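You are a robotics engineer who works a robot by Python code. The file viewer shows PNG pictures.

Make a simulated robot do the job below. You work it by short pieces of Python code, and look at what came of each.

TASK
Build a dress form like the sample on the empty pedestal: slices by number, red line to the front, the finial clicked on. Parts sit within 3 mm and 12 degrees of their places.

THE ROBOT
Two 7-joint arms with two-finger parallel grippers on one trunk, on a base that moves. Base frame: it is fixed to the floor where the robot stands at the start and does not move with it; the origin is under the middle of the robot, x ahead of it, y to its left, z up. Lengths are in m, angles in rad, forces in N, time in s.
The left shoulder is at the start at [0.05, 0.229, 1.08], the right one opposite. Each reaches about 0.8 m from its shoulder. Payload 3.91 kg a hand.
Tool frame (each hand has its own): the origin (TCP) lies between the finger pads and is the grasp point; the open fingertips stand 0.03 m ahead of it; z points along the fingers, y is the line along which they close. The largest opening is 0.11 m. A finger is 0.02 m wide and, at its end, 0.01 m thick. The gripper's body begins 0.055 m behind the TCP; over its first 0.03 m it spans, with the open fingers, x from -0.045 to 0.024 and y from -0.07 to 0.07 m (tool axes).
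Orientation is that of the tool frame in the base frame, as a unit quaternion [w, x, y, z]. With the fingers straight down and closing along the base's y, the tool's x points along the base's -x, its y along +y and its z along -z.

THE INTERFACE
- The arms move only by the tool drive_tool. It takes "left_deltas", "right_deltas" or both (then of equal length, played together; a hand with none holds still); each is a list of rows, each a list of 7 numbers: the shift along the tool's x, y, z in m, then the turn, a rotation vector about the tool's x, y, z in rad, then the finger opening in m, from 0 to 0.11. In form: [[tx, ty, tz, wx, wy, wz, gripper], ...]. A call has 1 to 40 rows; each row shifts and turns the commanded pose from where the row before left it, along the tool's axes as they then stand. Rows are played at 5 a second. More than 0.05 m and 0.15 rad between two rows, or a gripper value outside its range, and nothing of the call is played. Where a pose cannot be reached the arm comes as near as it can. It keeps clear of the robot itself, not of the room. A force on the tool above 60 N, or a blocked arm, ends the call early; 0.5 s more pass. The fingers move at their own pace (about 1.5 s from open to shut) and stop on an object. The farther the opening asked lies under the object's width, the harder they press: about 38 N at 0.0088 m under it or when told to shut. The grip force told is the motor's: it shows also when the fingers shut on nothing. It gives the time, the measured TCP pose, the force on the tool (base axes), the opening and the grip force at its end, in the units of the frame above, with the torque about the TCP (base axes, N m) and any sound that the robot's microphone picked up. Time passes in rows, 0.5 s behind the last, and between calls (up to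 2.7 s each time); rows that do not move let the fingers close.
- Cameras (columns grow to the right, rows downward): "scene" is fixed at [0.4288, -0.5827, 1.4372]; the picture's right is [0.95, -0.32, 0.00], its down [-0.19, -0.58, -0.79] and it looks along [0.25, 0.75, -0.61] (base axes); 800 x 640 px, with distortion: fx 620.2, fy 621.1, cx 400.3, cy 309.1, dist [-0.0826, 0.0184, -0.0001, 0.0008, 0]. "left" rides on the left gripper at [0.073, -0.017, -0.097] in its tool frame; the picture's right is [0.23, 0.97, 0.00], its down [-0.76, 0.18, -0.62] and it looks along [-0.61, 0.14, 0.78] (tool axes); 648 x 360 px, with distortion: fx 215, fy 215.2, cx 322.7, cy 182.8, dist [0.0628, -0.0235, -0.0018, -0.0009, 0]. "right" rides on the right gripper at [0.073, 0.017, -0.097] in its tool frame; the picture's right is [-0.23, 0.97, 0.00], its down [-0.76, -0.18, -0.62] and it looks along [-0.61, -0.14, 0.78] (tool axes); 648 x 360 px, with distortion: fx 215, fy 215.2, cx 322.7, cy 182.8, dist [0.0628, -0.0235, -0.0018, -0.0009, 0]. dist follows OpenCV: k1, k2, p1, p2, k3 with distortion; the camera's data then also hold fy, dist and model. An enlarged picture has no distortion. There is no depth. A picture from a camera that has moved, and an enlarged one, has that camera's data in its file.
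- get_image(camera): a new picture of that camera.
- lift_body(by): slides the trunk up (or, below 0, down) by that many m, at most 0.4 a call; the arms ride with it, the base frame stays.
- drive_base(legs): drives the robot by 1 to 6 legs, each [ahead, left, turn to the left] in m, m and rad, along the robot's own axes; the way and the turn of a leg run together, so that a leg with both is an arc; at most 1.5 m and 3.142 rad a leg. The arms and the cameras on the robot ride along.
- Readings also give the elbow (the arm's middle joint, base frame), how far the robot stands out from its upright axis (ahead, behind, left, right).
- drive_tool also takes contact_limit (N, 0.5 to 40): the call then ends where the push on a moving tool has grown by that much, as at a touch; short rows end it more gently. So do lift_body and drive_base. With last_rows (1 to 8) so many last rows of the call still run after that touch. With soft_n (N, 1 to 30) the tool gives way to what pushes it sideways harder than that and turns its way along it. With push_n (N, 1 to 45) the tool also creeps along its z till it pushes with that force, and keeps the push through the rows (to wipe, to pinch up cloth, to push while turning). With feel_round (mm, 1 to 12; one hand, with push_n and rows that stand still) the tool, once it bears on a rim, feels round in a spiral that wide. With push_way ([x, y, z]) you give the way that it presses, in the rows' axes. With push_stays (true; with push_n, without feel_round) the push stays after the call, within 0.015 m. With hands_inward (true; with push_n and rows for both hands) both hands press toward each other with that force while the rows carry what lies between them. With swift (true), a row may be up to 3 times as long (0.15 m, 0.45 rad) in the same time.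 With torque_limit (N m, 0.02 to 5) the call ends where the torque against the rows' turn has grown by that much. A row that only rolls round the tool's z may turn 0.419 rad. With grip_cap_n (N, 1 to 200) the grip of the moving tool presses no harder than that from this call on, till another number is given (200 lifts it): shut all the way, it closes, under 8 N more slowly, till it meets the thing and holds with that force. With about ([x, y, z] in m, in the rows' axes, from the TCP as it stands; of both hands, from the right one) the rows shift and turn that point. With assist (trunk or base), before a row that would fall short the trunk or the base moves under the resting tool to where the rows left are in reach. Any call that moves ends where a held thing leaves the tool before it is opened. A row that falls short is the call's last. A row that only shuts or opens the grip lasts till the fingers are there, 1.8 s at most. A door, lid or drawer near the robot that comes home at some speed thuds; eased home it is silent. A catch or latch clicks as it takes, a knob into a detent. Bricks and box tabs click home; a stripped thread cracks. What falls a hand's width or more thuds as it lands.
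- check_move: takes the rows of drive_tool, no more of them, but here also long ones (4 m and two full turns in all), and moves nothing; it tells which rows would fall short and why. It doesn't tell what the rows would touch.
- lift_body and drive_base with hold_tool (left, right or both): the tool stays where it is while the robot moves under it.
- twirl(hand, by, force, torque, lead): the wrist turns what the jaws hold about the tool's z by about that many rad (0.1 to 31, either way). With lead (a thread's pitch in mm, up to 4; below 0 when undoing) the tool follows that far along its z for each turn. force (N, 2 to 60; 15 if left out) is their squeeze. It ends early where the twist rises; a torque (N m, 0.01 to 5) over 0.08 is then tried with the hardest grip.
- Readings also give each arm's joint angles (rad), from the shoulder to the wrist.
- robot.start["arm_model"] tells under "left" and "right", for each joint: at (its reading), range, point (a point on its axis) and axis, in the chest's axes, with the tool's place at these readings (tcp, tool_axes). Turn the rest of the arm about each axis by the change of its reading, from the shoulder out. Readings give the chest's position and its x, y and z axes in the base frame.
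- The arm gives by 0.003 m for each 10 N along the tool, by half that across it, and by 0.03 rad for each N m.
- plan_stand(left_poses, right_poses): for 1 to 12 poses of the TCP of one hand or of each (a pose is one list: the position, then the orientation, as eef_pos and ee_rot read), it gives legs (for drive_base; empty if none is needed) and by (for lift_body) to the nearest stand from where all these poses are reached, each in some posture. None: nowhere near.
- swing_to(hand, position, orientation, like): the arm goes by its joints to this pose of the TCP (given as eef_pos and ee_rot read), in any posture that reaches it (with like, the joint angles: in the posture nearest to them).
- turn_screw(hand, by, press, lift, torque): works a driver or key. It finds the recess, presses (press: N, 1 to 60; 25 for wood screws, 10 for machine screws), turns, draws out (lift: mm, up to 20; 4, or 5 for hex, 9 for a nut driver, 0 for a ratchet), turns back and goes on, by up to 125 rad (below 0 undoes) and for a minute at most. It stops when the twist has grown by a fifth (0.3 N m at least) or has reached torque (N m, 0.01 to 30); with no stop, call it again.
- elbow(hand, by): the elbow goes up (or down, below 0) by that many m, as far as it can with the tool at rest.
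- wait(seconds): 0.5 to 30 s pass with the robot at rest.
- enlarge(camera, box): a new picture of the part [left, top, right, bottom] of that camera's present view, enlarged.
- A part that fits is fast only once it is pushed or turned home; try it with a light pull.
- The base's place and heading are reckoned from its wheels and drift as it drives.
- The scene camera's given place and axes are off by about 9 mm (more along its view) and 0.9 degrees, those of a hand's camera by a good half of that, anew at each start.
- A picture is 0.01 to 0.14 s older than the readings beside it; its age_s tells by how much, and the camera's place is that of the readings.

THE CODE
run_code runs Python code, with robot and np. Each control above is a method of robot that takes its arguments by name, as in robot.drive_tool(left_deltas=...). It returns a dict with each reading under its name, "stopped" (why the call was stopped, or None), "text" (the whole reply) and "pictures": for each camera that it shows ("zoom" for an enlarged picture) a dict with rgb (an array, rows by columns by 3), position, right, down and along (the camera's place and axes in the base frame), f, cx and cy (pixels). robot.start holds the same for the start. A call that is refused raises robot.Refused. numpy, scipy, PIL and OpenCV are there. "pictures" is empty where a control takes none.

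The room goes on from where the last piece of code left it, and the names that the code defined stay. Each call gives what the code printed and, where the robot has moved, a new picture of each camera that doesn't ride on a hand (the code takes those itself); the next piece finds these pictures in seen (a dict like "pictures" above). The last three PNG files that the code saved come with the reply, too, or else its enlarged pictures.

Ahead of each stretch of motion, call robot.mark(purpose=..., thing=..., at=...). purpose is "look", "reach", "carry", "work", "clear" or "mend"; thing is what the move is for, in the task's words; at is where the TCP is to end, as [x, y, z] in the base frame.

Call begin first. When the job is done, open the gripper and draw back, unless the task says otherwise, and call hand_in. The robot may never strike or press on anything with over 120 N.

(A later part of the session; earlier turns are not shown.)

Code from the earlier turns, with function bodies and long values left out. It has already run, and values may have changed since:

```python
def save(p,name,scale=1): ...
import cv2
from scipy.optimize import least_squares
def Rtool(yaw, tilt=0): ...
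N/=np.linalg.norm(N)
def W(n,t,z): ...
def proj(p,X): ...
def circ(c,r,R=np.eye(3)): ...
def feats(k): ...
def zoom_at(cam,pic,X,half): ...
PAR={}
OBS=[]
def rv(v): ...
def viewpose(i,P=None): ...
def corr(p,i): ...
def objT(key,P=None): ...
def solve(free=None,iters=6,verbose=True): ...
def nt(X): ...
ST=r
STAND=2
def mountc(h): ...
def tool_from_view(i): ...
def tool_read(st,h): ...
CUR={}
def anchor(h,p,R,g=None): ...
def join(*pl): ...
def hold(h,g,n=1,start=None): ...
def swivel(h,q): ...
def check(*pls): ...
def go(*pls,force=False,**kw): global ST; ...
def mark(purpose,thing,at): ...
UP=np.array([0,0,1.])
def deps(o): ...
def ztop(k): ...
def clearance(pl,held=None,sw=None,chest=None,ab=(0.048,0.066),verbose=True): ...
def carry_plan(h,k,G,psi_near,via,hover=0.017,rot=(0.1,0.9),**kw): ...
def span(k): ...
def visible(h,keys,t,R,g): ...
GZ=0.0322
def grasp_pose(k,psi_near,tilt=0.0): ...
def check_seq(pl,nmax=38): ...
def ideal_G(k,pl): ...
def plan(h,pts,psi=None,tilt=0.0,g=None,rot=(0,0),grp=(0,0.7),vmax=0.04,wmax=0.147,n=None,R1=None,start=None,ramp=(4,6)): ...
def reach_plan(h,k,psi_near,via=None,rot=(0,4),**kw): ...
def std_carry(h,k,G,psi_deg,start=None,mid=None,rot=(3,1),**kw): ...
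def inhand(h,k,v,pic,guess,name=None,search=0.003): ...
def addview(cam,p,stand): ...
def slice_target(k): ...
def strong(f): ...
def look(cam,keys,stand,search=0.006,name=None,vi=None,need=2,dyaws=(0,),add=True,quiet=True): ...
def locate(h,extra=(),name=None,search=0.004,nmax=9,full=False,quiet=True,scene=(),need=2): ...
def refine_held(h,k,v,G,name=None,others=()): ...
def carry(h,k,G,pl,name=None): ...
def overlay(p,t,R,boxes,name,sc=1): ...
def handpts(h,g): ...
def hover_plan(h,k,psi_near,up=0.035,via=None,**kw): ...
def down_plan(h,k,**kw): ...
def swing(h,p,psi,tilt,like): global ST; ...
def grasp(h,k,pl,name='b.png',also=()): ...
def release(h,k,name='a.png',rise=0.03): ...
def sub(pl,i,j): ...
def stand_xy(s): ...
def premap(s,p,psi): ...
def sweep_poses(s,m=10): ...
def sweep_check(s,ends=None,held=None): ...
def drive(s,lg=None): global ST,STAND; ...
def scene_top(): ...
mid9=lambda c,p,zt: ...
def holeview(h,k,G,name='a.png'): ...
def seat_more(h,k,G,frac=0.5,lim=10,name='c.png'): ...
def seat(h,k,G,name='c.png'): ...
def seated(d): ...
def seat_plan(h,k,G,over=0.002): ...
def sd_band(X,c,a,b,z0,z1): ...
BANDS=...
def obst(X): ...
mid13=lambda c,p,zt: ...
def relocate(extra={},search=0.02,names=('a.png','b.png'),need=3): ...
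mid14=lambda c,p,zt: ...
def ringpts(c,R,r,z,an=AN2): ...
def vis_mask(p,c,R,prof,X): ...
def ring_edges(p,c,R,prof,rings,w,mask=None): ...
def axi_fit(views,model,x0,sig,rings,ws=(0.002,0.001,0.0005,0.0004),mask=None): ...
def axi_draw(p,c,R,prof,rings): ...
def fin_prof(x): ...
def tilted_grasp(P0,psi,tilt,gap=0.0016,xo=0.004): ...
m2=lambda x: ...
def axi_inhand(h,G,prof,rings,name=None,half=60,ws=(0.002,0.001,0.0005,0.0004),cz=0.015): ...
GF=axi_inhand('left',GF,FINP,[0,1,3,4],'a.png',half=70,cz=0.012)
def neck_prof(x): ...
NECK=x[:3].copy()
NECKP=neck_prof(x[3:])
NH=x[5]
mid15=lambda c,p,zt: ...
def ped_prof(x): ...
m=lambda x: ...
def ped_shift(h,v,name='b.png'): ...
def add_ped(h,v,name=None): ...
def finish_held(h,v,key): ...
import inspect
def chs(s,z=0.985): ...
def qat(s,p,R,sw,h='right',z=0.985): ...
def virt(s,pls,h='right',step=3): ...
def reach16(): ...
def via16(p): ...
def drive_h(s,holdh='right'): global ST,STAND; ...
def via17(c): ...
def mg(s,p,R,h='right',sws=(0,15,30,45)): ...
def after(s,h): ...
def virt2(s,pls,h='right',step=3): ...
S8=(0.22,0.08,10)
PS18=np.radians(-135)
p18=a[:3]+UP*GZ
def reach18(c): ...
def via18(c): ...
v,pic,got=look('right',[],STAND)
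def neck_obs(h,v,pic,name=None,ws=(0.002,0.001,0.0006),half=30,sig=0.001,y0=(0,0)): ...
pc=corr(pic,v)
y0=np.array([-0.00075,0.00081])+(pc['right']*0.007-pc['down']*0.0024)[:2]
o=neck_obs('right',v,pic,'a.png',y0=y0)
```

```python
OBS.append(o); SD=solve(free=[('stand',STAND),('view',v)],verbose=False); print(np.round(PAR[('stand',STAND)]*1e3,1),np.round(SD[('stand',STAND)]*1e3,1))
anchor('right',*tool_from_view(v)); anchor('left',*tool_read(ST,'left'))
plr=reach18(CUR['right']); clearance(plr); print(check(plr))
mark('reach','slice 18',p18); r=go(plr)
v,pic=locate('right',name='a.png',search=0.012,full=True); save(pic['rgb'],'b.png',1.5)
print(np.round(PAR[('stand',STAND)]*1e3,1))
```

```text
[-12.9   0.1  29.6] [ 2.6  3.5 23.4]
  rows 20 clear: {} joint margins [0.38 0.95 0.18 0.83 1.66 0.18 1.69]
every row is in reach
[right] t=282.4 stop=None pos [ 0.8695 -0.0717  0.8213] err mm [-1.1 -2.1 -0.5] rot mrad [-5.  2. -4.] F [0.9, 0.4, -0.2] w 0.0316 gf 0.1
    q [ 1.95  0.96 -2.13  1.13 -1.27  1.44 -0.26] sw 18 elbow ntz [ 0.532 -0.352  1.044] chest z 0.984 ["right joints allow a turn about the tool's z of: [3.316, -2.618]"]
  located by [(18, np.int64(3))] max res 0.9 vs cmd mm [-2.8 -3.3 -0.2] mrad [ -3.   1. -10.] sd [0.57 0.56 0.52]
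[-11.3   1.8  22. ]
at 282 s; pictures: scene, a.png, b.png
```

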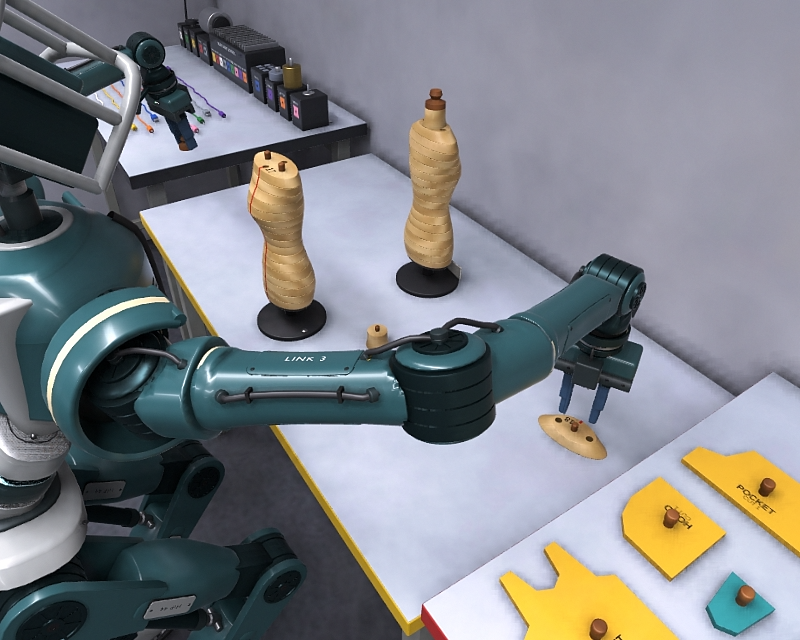

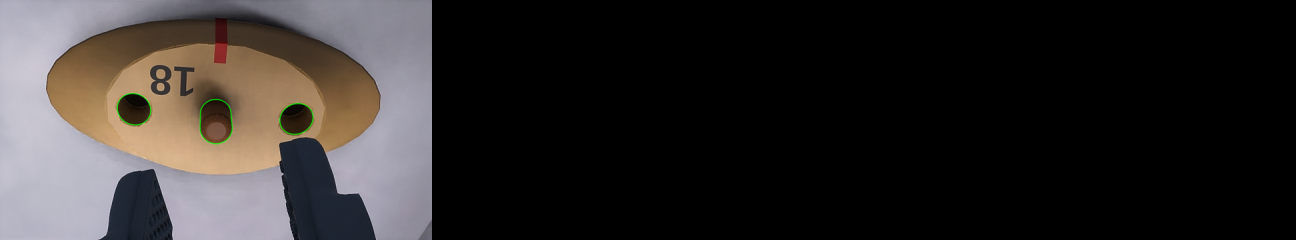

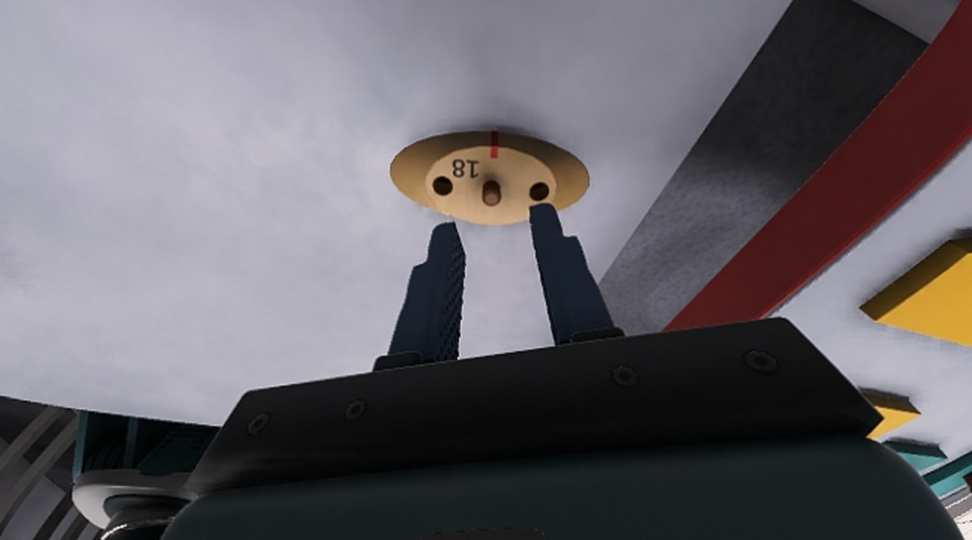

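```python
scene_top()
a=PAR[('t',18)]; p18=a[:3]+UP*(GZ-0.0003)
pd=plan('right',[p18+UP*0.02,p18],psi=PS18,g=0.030)
G=grasp('right',18,pd)
```

```text
scene sees 1 of slice 17 [ 0.3   0.09 -0.17]
[right] t=284.4 stop=None pos [ 0.8703 -0.0693  0.7856] err mm [-0.3  0.3 -0.9] rot mrad [ 3. -3. -1.] F [0.0, -0.3, -0.1] w 0.0084 gf 37.8
    q [ 1.86  0.96 -2.13  1.12 -1.27  1.37 -0.27] sw 20 elbow ntz [ 0.535 -0.346  1.027] chest z 0.984 ["right joints allow a turn about the tool's z of: [3.316, -2.618]"]
  located by [] max res -1.0 vs cmd mm [-0.4 -0.3 -0.3] mrad [ 3. -1. -1.] sd [0.7 0.7 0.7]
  in hand 2 feats, p mm [-0.16 -0.04 31.35] d rot mrad [-0. -0.  1.] res 0.0
at 284 s; pictures: scene, b.png
```

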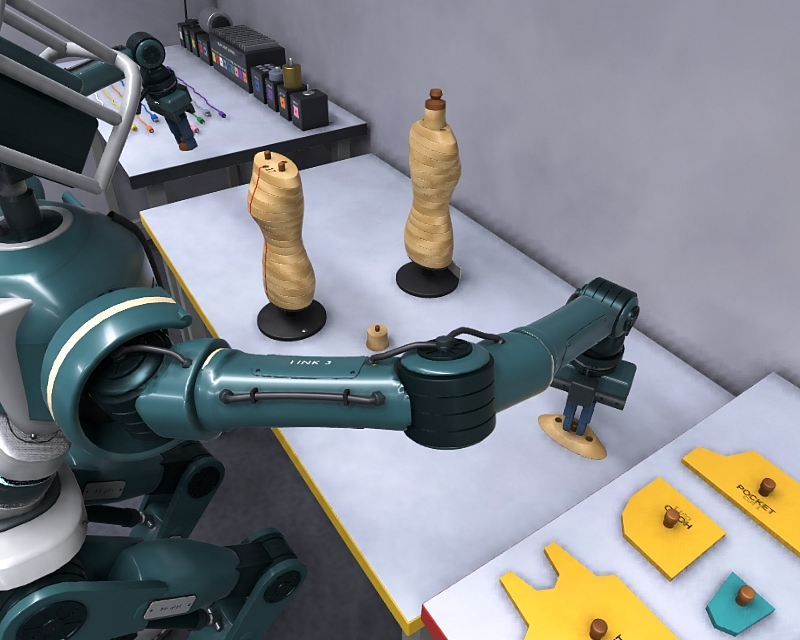

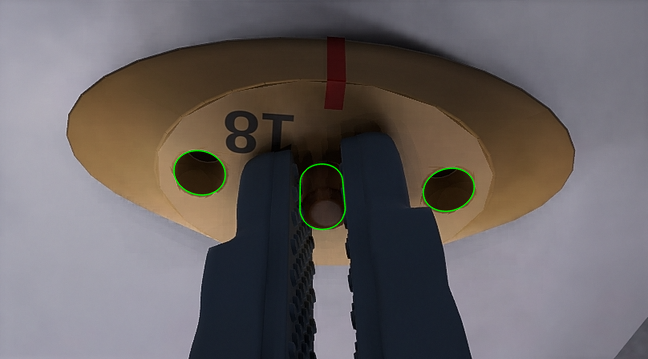

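```python
plc=carry_plan('right',18,G,np.radians(32),via18(CUR['right']['p'].copy()),rot=(3,1),wmax=0.14)
b1,_=clearance(plc,held=G,sw=25,ab=(0.03,0.07)); t=check(plc); print(t,np.degrees(plc['end']['psi']))
if 'short' not in t:
    G=carry('right',18,G,plc,'b.png'); holeview('right',18,G)
    c=CUR['right']; print('slice vs place',np.round((c['p']+c['R']@G[0]-slice_target(18)[0])*1e3,2))
```

```text
rows 28 clear: {'hand-stack': (0.02, 28), 'held-stack': (0.005, 28)} joint margins [0.53 0.45 0.21 1.08 1.66 0.12 0.95]
every row is in reach 32.31130520546337
[right] t=290.5 stop=None pos [0.5291 0.3279 1.0996] err mm [-0.6  2.  -1.2] rot mrad [ 1.  0. -2.] F [0.4, -0.2, -1.1] w 0.0084 gf 37.9
    q [ 2.3   0.05 -1.57  1.19 -0.89  1.86 -2.03] sw 24 elbow ntz [ 0.536 -0.097  1.192] chest z 0.984 ["right joints allow a turn about the tool's z of: [5.585, -1.047]"]
  located by [] max res -1.0 vs cmd mm [-2.2  1.3 -0.9] mrad [ 1.  1. -3.] sd [0.7 0.7 0.7]
  in hand 3 feats, p mm [-0.15 -0.24 31.62] d rot mrad [-40.  -4. -26.] res 1.1
  held: scene feats 0 other 0 moved by mm [-0.    0.02 -0.01] sd [0.72 0.71 0.76] max res 0.0
slice vs place [-2.11  1.2  15.82]
at 290 s; pictures: scene, b.png, a.png
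```

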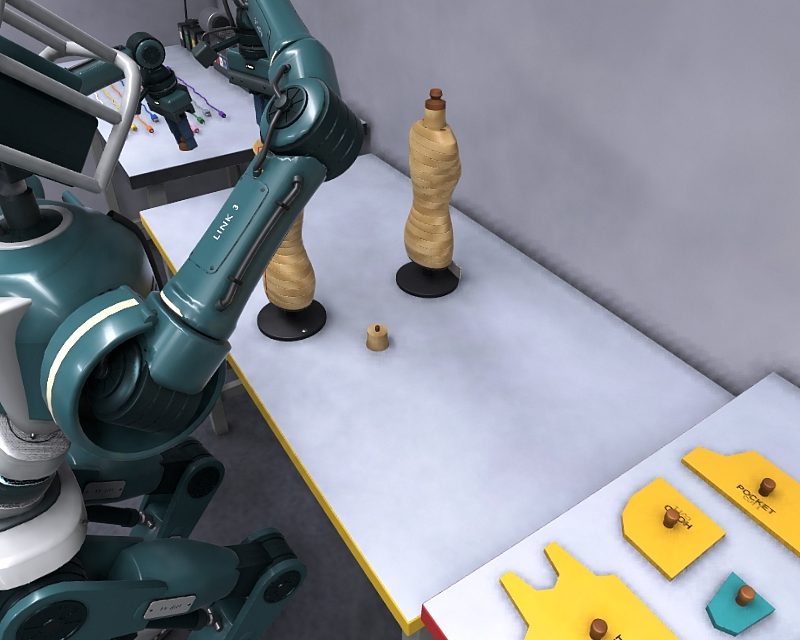

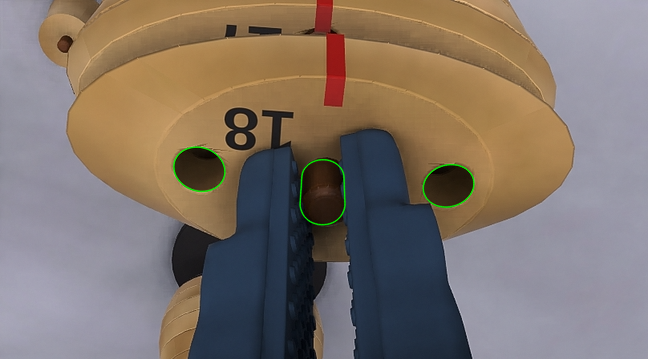

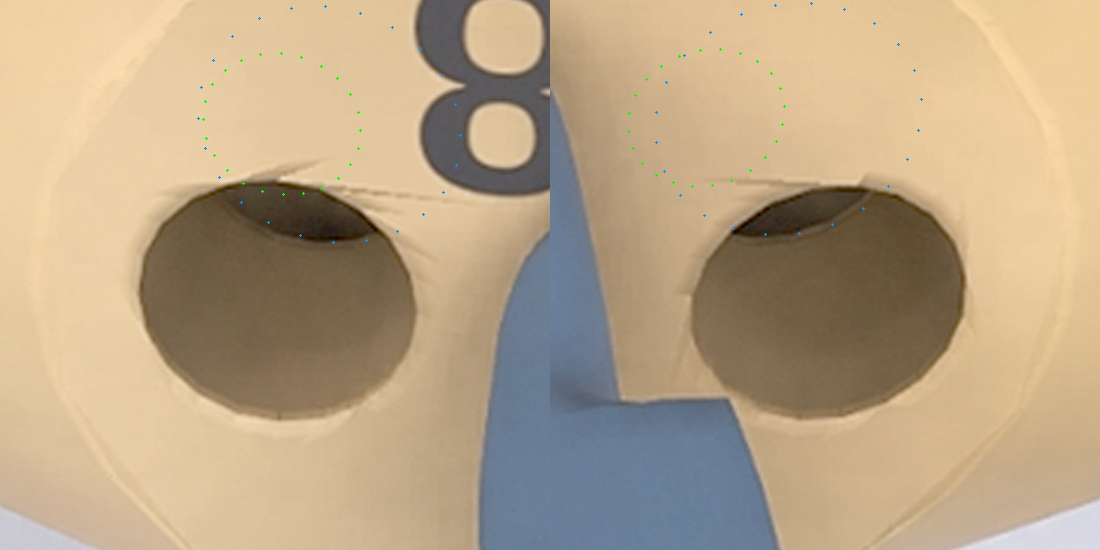

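```python
ps,Rs=slice_target(18); Gold=(np.array([-0.00016,-0.00004,0.03135]),plc['end']['R'].T@Rs)
src=inspect.getsource(inhand).replace("def inhand(","def inhand_h(").replace("if f['good'] and f['inl']>0.7]","if f['good'] and f['inl']>0.7 and f['kind']=='hole']").replace("x[3:5]/0.01","x[3:5]/0.004")
exec(src)
v,pic=locate('right'); G=inhand_h('right',18,v,pic,Gold,'b.png')
save(pic['rgb'],'a.png',2)
```

```text
located by [] max res -1.0 vs cmd mm [-0.  0. -0.] mrad [0. 0. 0.] sd [0.7 0.7 0.7]
  in hand 2 feats, p mm [-0.04  0.   31.33] d rot mrad [ 0. -0. -1.] res 0.0
at 290 s; pictures: b.png, a.png
```

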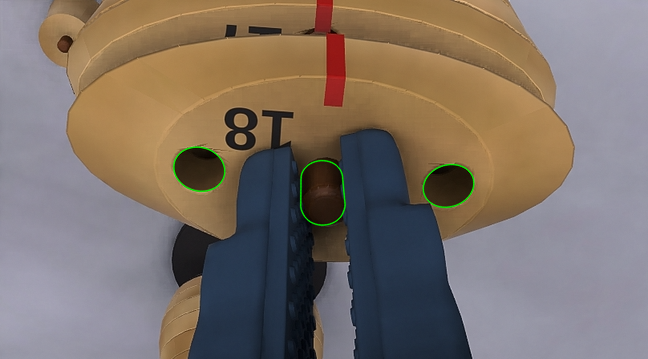

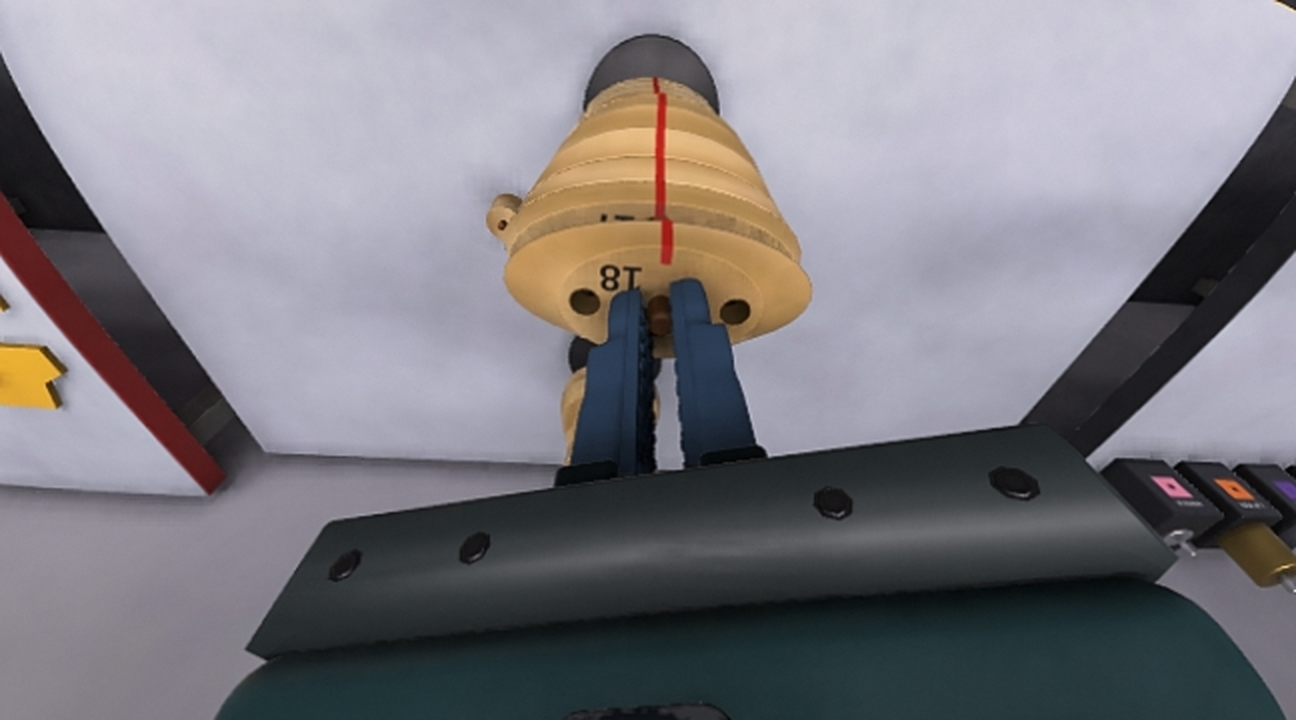

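```python
add_ped('right',v,'b.png')
SD=solve(free=[('view',v),('stand',STAND)],verbose=False); t2,R2=tool_from_view(v); print('hand moved',np.round((t2-CUR['right']['p'])*1e3,2),np.round(SD[('view',v)]*1e3,2)); anchor('right',t2,R2)
c=CUR['right']; print('slice vs place',np.round((c['p']+c['R']@G[0]-slice_target(18)[0])*1e3,2), 'nt',np.round(nt(c['p']+c['R']@G[0]-slice_target(18)[0])*1e3,2))
Ro,to=objT(('s',17)); pc=corr(pic,v); hf=to+Ro@feats(17)[0][1]; print(feats(17))
p=corr(zoom_at('right',pc,hf,40),v); im=cv2.resize((255*np.clip(p['rgb']/255.*1.2,0,1)**0.7).astype(np.uint8),None,fx=2,fy=2,interpolation=cv2.INTER_CUBIC)
for C,col in [(circ(hf,0.0054),(0,255,0)),(np.array([to+Ro@[x,y,0] for x in np.linspace(0.02,0.028,8) for y in (-0.002,0.002)]),(0,150,255))]:
    for u in proj(p,C)*2+0.5: cv2.circle(im,tuple(np.round(u).astype(int)),1,col,-1)
save(im,'a.png')
```

```text
pedestal seen shifted by mm [-2.39 -0.46] n 60 median px 0.18
hand moved [1.72 0.34 0.35] [0.72 0.74 0.78 0.4  0.48 0.64]
slice vs place [-0.58  1.67 16.48] nt [[-0.14  1.76 16.48]]
[('hole', array([0.015, 0.   , 0.   ])), ('hole', array([-0.015,  0.   ,  0.   ])), ('peg', array([0.   , 0.026, 0.   ])), ('peg', array([ 0.   , -0.026,  0.   ]))]
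at 290 s; pictures: b.png, a.png
```

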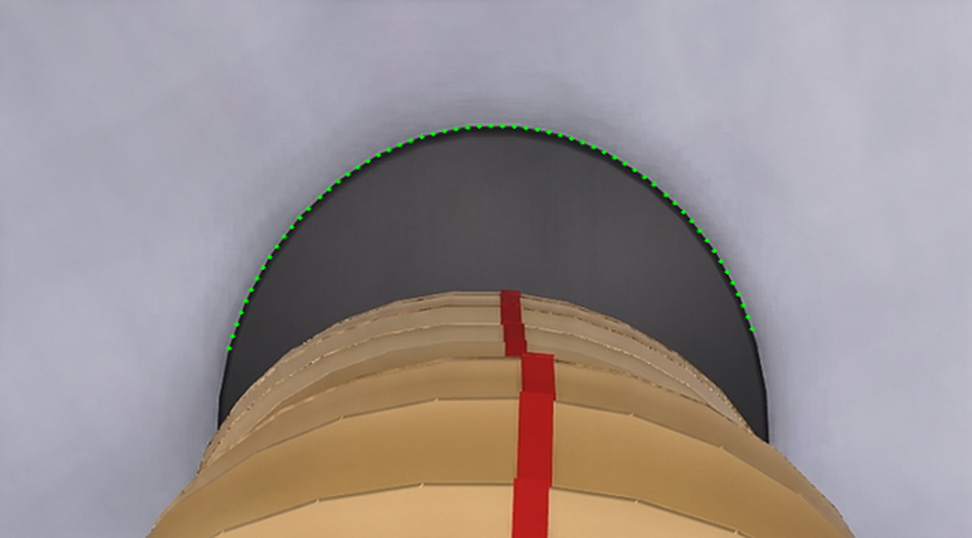

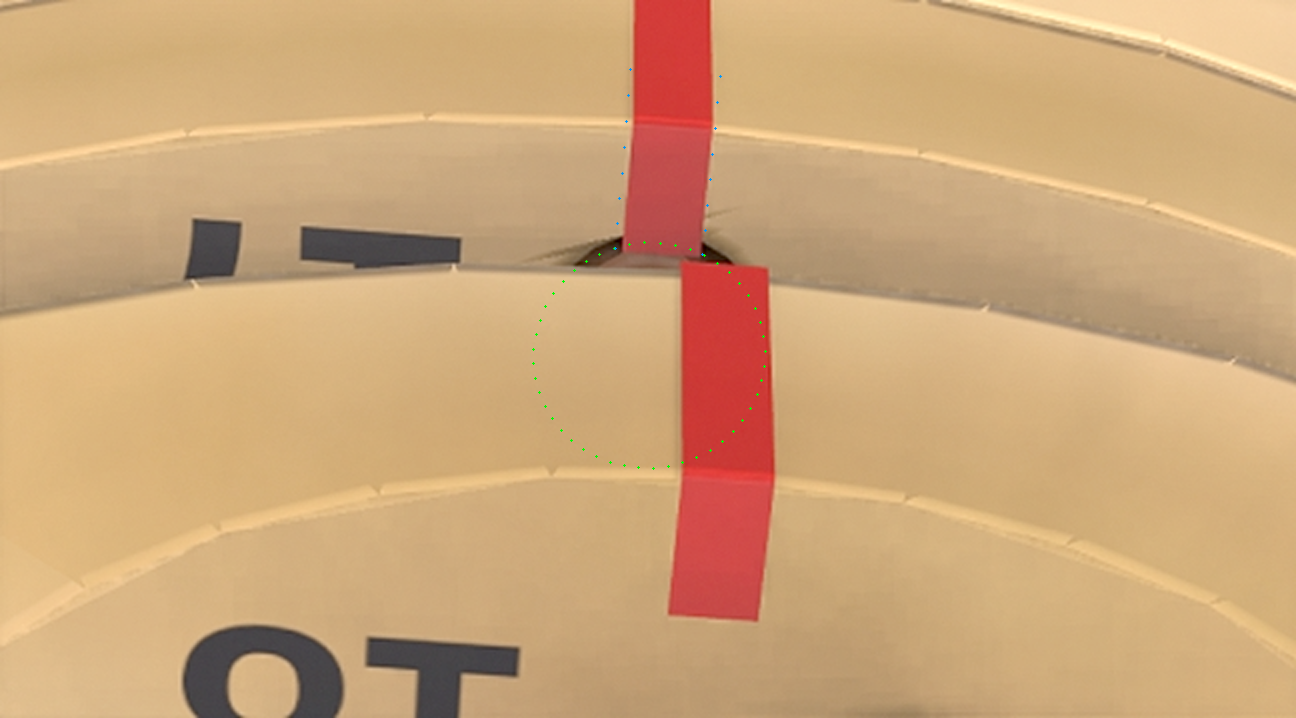

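```python
CUR['right']['p']=CUR['right']['p']+N*0.0002+UP*0.0002
r=go(seat_plan('right',18,G),contact_limit=9)
v,pic=locate('right'); G=inhand_h('right',18,v,pic,G,'c.png'); c=CUR['right']; print('slice vs place',np.round((c['p']+c['R']@G[0]-slice_target(18)[0])*1e3,2))
holeview('right',18,G)
```

```text
trim mm [  0.4   -1.7  -16.68] mrad [-0.8  0.5  2.1] ease [0. 0. 0.]
[right] t=293.0 stop=None pos [0.5287 0.3247 1.0832] err mm [-1.2 -1.2  1.4] rot mrad [1. 0. 6.] F [-0.9, 0.0, 2.7] w 0.0084 gf 37.8
    q [ 2.28  0.08 -1.57  1.26 -0.9   1.82 -2.02] sw 24 elbow ntz [ 0.541 -0.101  1.185] chest z 0.984 ["right joints allow a turn about the tool's z of: [5.585, -1.047]"]
  located by [] max res -1.0 vs cmd mm [-0.9  0.5  1. ] mrad [2. 0. 6.] sd [0.7 0.7 0.7]
  in hand 2 feats, p mm [-0.05  0.   31.41] d rot mrad [ 0.  0. -1.] res 0.0
slice vs place [-0.94  0.54 -1.12]
at 293 s; pictures: scene, c.png, a.png
```

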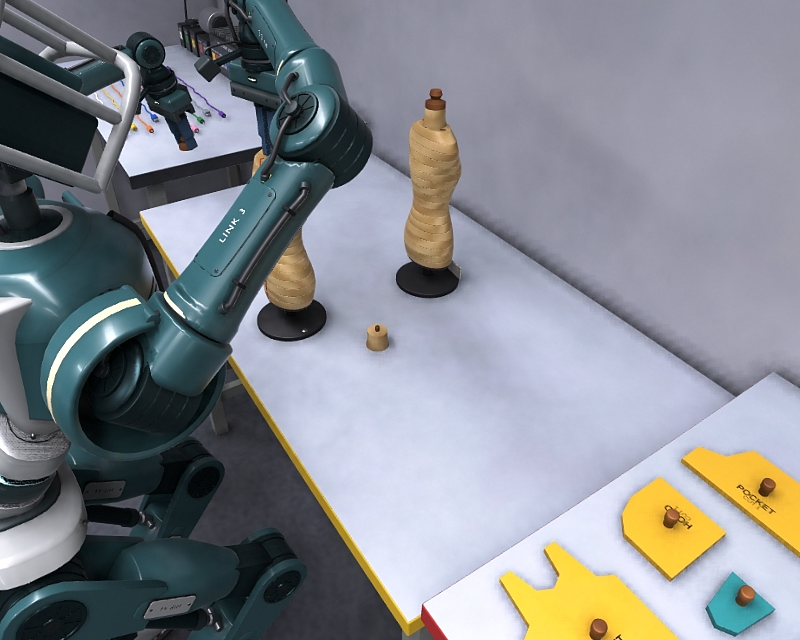

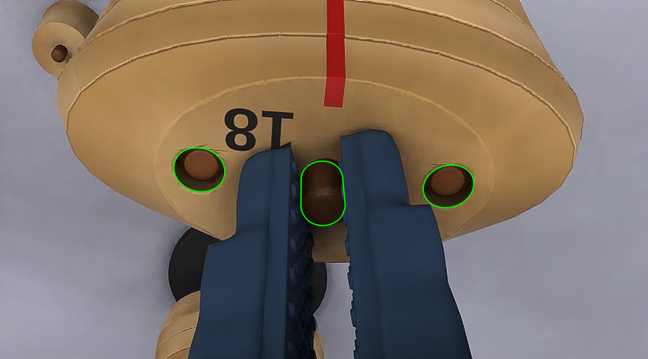

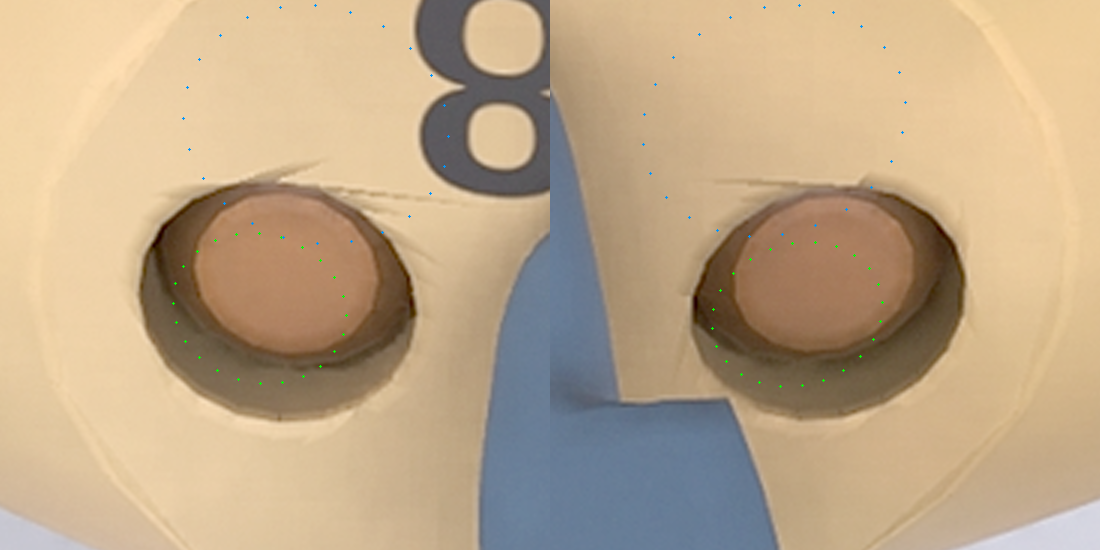

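```python
v,pic=release('right',18,rise=0.03)
TIPZ=0.016
pn=NECK+UP*(TIPZ+0.0303); P0=PAR[('t',0)][:2]
for psi in [15,32,50,65]:
    pl=dict(h='right',rows=np.array([[0]*6+[0.056]]),P=[pn,pn+UP*0.1,pn+UP*0.2],Rs=[Rtool(np.radians(psi))]*3); print(psi,end=' '); b,_=clearance(pl,sw=20); print('     ',round(b['hand-stack'][0],3),round(b['fore-stack'][0],3))
```

```text
[right] t=294.7 stop=None pos [0.5291 0.3246 1.1101] err mm [ 0.2 -1.8 -2.7] rot mrad [-3. -1.  0.] F [0.2, 0.9, 0.5] w 0.0247 gf 0.0
    q [ 2.34  0.04 -1.59  1.15 -0.86  1.88 -2.07] sw 26 elbow ntz [ 0.528 -0.089  1.203] chest z 0.985 ["right joints allow a turn about the tool's z of: [5.585, -1.047]"]
  located by [('s', np.int64(2)), ('scene', 0)] max res 0.4 vs cmd mm [ 1.1 -1.  -0.7] mrad [-1. -0. -2.] sd [0.66 0.61 0.6 ]
  slice 18 on stack: mm [-0.33 -0.43 -0.02] deg 0.1
15 Traceback (most recent call last):
  File "code124", line 5, in <module>
    pl=dict(h='right',rows=np.array([[0]*6+[0.056]]),P=[pn,pn+UP*0.1,pn+UP*0.2],Rs=[Rtool(np.radians(psi))]*3); print(psi,end=' '); b,_=clearance(pl,sw=20); print('     ',round(b['hand-stack'][0],3),round(b['fore-stack'][0],3))
                                                                                                                                        ~~~~~~~~~^^^^^^^^^^
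  File "code35", line 25, in clearance
    sets=[('hand',handpts(h,pl['rows'][max(0,i-1),6])@R.T+p,0)]
                            ~~~~~~~~~~^^^^^^^^^^^^^^
IndexError: index 1 is out of bounds for axis 0 with size 1
at 295 s; pictures: scene, a.png
```

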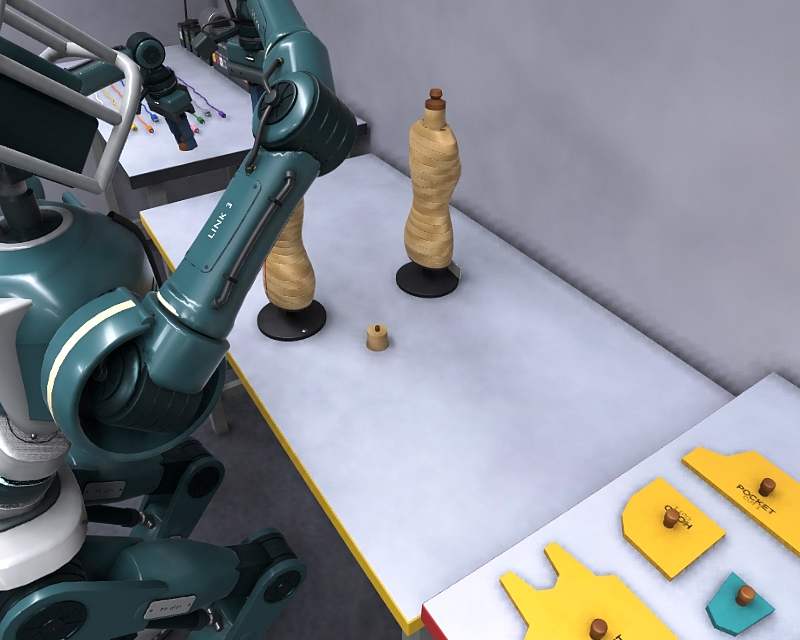

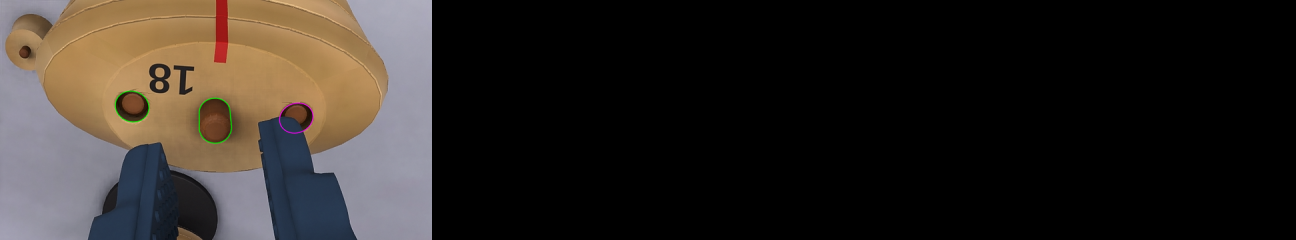

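```python
print(BANDS)
for psi,psi2 in [(32,32),(45,32),(0,15),(-40,-40),(-75,-75)]:
    plr=plan('right',[W(0.63,0.09,1.115),W(0.68,0.0,1.02),W(0.69,0.01,0.90),pn+UP*0.045,pn],psi=np.radians(psi),g=0.056,rot=(1,4))
    print(psi,end=' '); b,_=clearance(plr,sw=25); print('     ',{k:round(b[k][0],3) for k in ['hand-stack','fore-stack','hand-sample']},check_seq(plr))
```

```text
[(0.062, 0.062, 0.7, 0.75), (0.048, 0.064, 0.79, 0.858), (0.043, 0.058, 0.858, 0.872), (0.038, 0.051, 0.872, 0.93), (0.045, 0.055, 0.93, 0.955), (0.052, 0.062, 0.955, 1.0), (0.044, 0.066, 1.0, 1.052)]
32   rows 16 clear: {'hand-stack': (0.014, 3)} joint margins [0.59 0.45 0.5  0.76 1.56 0.12 0.68]
      {'hand-stack': np.float64(0.014), 'fore-stack': np.float64(0.066), 'hand-sample': np.float64(0.117)} every row is in reach
45   rows 16 clear: {'hand-stack': (0.014, 3)} joint margins [0.59 0.45 0.5  0.76 1.56 0.12 0.51]
      {'hand-stack': np.float64(0.014), 'fore-stack': np.float64(0.066), 'hand-sample': np.float64(0.12)} every row is in reach
0   rows 16 clear: {'hand-stack': (0.014, 3)} joint margins [0.59 0.45 0.5  0.76 1.56 0.12 0.93]
      {'hand-stack': np.float64(0.014), 'fore-stack': np.float64(0.066), 'hand-sample': np.float64(0.108)} every row is in reach
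-40   rows 17 clear: {'hand-stack': (0.012, 13)} joint margins [0.59 0.45 0.5  0.76 1.56 0.12 0.94]
      {'hand-stack': np.float64(0.012), 'fore-stack': np.float64(0.066), 'hand-sample': np.float64(0.105)} every row is in reach
-75   rows 21 clear: {'hand-stack': (0.013, 4)} joint margins [0.59 0.45 0.5  0.76 1.56 0.12 0.94]
      {'hand-stack': np.float64(0.013), 'fore-stack': np.float64(0.066), 'hand-sample': np.float64(0.094)} every row is in reach
at 295 s; pictures: scene
```

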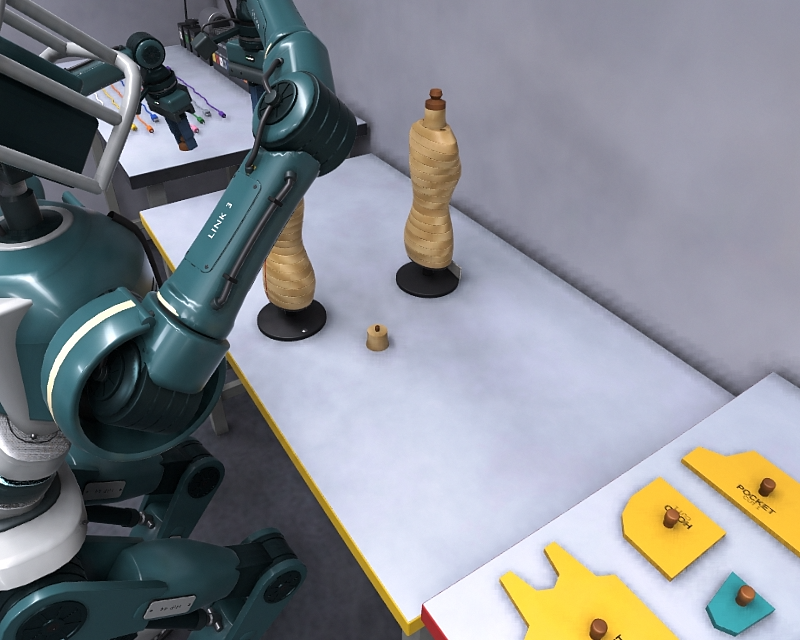

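```python
plr=plan('right',[W(0.63,0.09,1.118),W(0.68,-0.005,1.02),W(0.69,0.005,0.90),pn+UP*0.04],psi=np.radians(32),g=0.056,grp=(0.2,0.7))
print([round(float(obst(handpts('right',0.056)@R.T+p)['stack'].min()),3) for p,R in zip(plr['P'],plr['Rs'])])
gp=join(plr,plan('right',[pn],start=plr['end']))
back=plan('right',[pn+UP*0.04,W(0.69,0.005,0.90),W(0.68,-0.005,1.03),W(0.63,0.09,1.13),np.r_[P0,1.127],np.r_[P0,1.116]],psi=np.radians(15),start=gp['end'])
t=check_seq(join(gp,back)); print(t)
mark('reach','neck',pn); r=go(plr)
v,pic=locate('right'); o=neck_obs('right',v,pic,'a.png',half=60,sig=0.0008); save(pic['rgb'],'b.png',1.5)
```

```text
[0.019, 0.018, 0.018, 0.015, 0.019, 0.014, 0.043, 0.055, 0.063, 0.07, 0.069, 0.064, 0.056, 0.051, 0.051, 0.051]
every row is in reach
[right] t=298.1 stop=None pos [0.6586 0.2147 0.8258] err mm [ 1.  -0.2 -1.2] rot mrad [2. 1. 1.] F [-0.7, -0.3, 0.0] w 0.0558 gf 0.1
    q [ 1.93  0.55 -1.93  1.74 -1.29  1.36 -2.16] sw 19 elbow ntz [ 0.588 -0.235  1.077] chest z 0.985 ["right joints allow a turn about the tool's z of: [5.411, -0.873]"]
  located by [] max res -1.0 vs cmd mm [1.3 0.9 0.4] mrad [ 1.  0. -1.] sd [0.7 0.7 0.7]
  axi fit n 144 median px 0.40 inl 0.98
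  neck seen shifted mm [0.87 1.55]
at 298 s; pictures: scene, a.png, b.png
```

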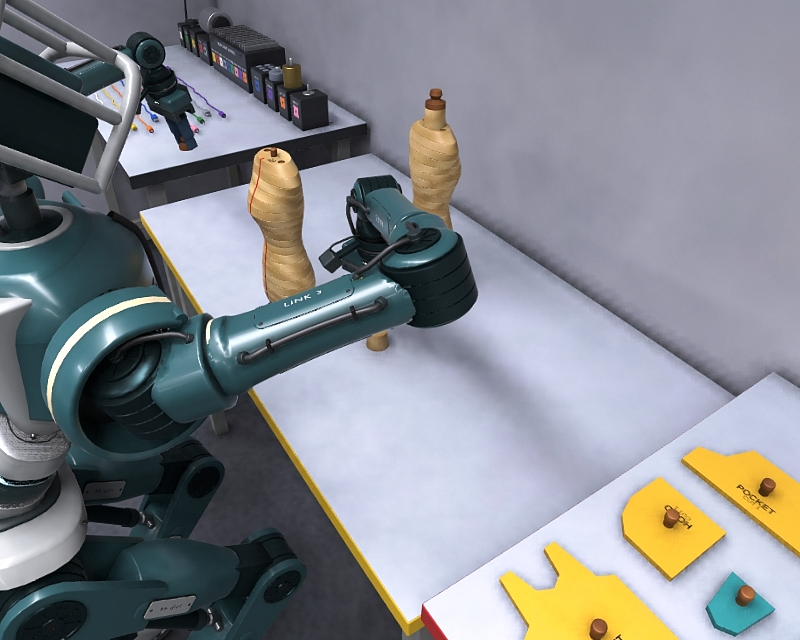

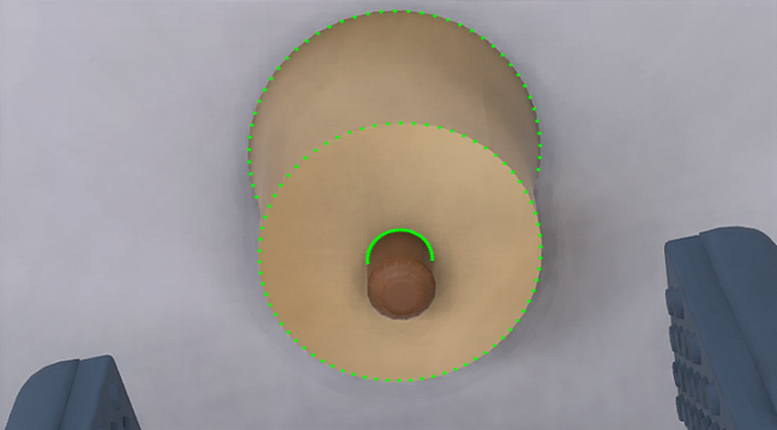

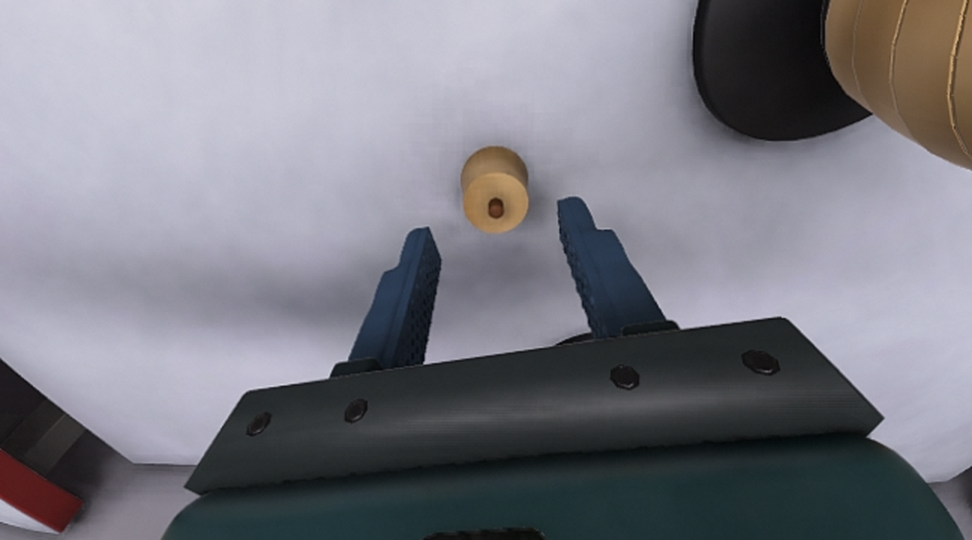

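```python
scene_top()
sh=np.array([0.00087,0.00155,0]); CUR['right']['p']=CUR['right']['p']-sh
pl=plan('right',[pn+UP*0.022,pn],psi=np.radians(32),g=0.056)
p2=hold('right',0.056,1,pl['end']); p3=hold('right',0.028,1,p2['end'])
mark('reach','neck',pn); r=go(join(pl,p2,p3))
c=CUR['right']; GN0=(c['R'].T@(NECK-c['p']),c['R'].T@np.eye(3))
GN=axi_inhand('right',GN0,NECKP,[0,2,3],'a.png',half=70,cz=0.02)
```

```text
scene sees 2 of slice 18 [-0.02 -0.39 -0.29]
[right] t=300.3 stop=None pos [0.6591 0.2147 0.7863] err mm [ 1.5 -0.2 -0.7] rot mrad [2. 1. 1.] F [0.5, -0.8, 0.7] w 0.0329 gf 20.6
    q [ 1.86  0.53 -1.98  1.74 -1.36  1.28 -2.15] sw 20 elbow ntz [ 0.594 -0.231  1.056] chest z 0.987 ["right joints allow a turn about the tool's z of: [5.411, -0.873]"]
  axi fit n 128 median px 0.24 inl 0.96
  in hand mm [ 0.72 -0.05 46.2 ] moved [ 0.72 -0.05 -0.1 ] tilt mrad [-1. -1.]
at 300 s; pictures: scene, a.png
```

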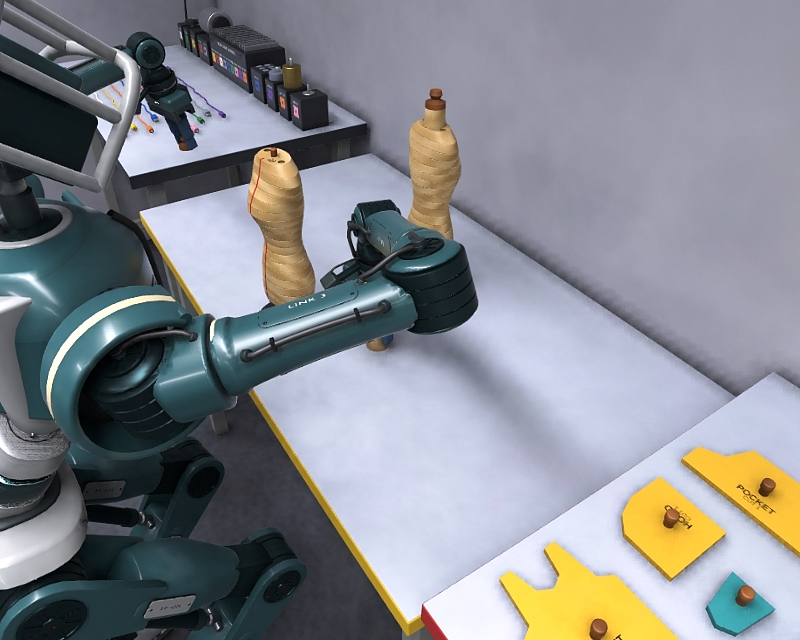

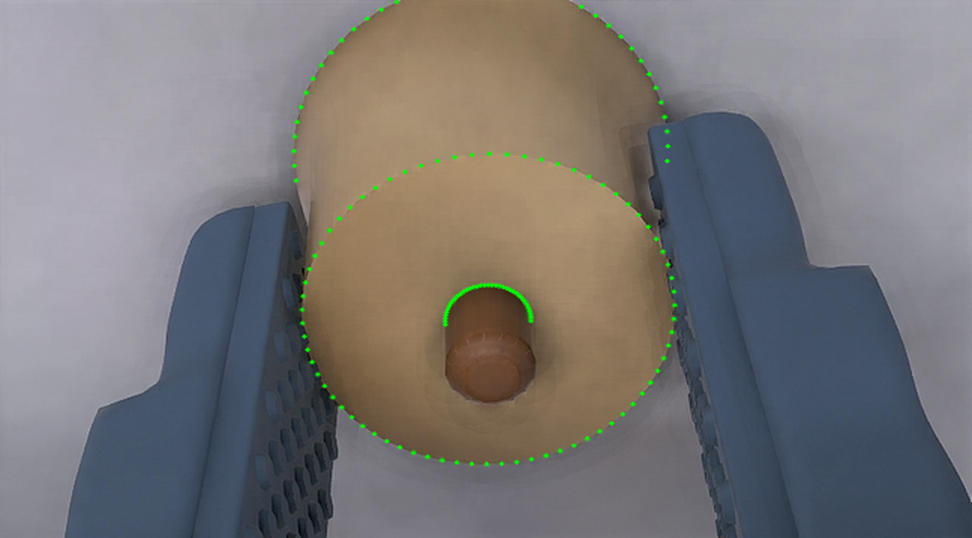

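```python
def round_pose(foot,G,psi):
    """tool pose that stands a held round thing upright with its foot at foot"""
    ax=G[1][:,2]; tl=np.arctan2(-ax[0],-ax[2]) if False else None
    best=least_squares(lambda x:((Rtool(psi,x[0])@rv([x[1],0,0]))@ax)[:2],[0,0]).x
    R=Rtool(psi,best[0])@rv([best[1],0,0]); return foot-R@G[0],R,best[0]
def round_plan(h,foot,G,psi,via,**kw):
    p,R,tl=round_pose(foot,G,psi); return plan(h,list(via(p))+[p],psi=psi,tilt=tl,R1=R,**kw)
def foot18(): return np.r_[PAR[('s',18)][:2],ztop(18)]
c=CUR['right']['p'].copy()
pR=round_plan('right',foot18()+UP*0.017,GN,np.radians(15),lambda p:[c+UP*0.04,W(0.69,0.005,0.90),W(0.68,-0.005,1.04),W(0.635,0.08,p[2]+0.02),p+UP*0.012],rot=(4,2),vmax=0.036)
n=len(pR['rows']); print(n,[round(float(obst(np.vstack([circ(p+R@GN[0],0.02),handpts('right',0.035)@R.T+p]))['stack'].min()),3) for p,R in zip(pR['P'],pR['Rs'])])
anchor('left',*tool_read(ST,'left')); print(nt(CUR['left']['p']),np.degrees(CUR['left']['psi']))
PSF=np.radians(-35)
pL=round_plan('left',W(0.525,0.40,1.095),GF,PSF,lambda p:[W(0.555,0.55,1.04)],n=n)
pF=round_plan('left',foot18()+UP*(NH+0.015),GF,PSF,lambda p:[W(0.56,0.28,p[2]+0.015),p+UP*0.01],start=pL['end'])
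clearance(pL); clearance(pF); print(check(pR,pL)); print(check_seq(join(pL,pF)))
print(np.degrees(pL['end']['tilt']), swivel('left',ST['left_joint angles']))
# is the stack in the left camera's view from there?
pm,Rm=mountc('left'); e=pL['end']; cc=(foot18()-(e['p']+e['R']@pm))@(e['R']@Rm); print(cc, 215*cc[:2]/cc[2]+[323,183])
```

```text
18 [0.046, 0.046, 0.047, 0.054, 0.059, 0.068, 0.074, 0.075, 0.072, 0.073, 0.073, 0.05, 0.035, 0.024, 0.018, 0.015, 0.012, 0.007, 0.005]
[[0.5779 0.6731 0.9283]] 29.614366435855224
  rows 18 clear: {} joint margins [0.25 1.21 0.3  0.8  0.56 0.11 2.81]
  rows 10 clear: {'hand-stack': (0.035, 10)} joint margins [0.38 0.75 0.78 0.84 0.56 0.09 2.68]
every row is in reach
every row is in reach
13.817360216124689 -4.52731129273544
[-0.1307  0.0482  0.3105] [232.503  216.4016]
at 300 s; pictures: scene
```

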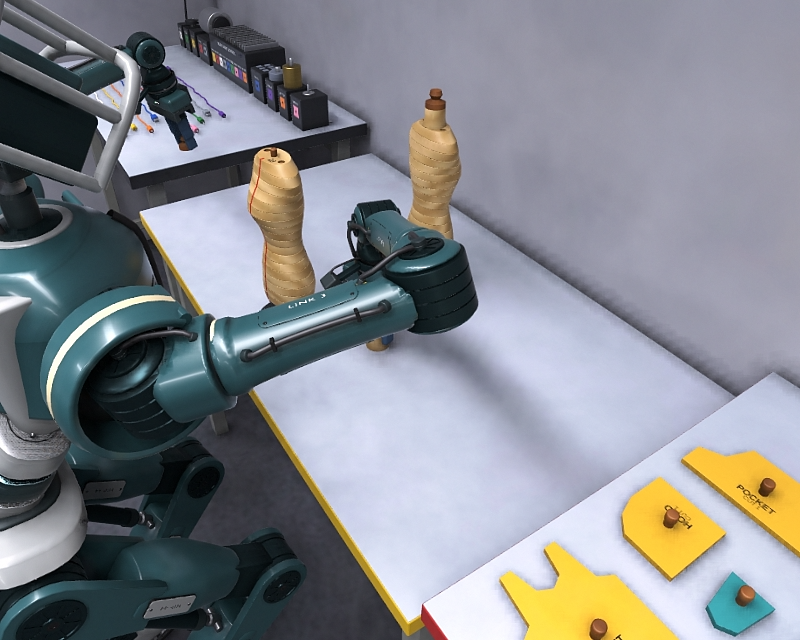

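```python
mark('carry','neck',pR['end']['p']-UP*0.017); r=go(pR)
GN2=axi_inhand('right',GN,NECKP,[0,2,3],'b.png',half=80,cz=0.015)
t,R=tool_read(ST,'right'); v,pic,got=look('right',[('s',18)],STAND,name='a.png',need=1,search=0.003,add=False,quiet=False)
save(pic['rgb'],'c.png',2)
```

```text
[right] t=304.2 stop=None pos [0.5303 0.3283 1.1164] err mm [-0.2  2.7  0.6] rot mrad [-3. -3.  0.] F [-0.5, -0.2, -0.1] w 0.0329 gf 20.1
    q [ 2.4   0.03 -1.68  1.13 -0.78  1.84 -1.81] sw 32 elbow ntz [ 0.517 -0.09   1.208] chest z 0.985 ["right joints allow a turn about the tool's z of: [5.236, -1.222]"]
  axi fit n 145 median px 0.17 inl 0.97
  in hand mm [ 0.71 -0.04 46.19] moved [-0.02  0.   -0.01] tilt mrad [-0. -0.]
  right ('s', 18) +[g-0.20 i0.86 s0.50] +[g-0.17 i1.00 s0.50] -[g0.05 i0.45 s-0.00] [1.  0.9]
at 304 s; pictures: scene, b.png, a.png, c.png
```

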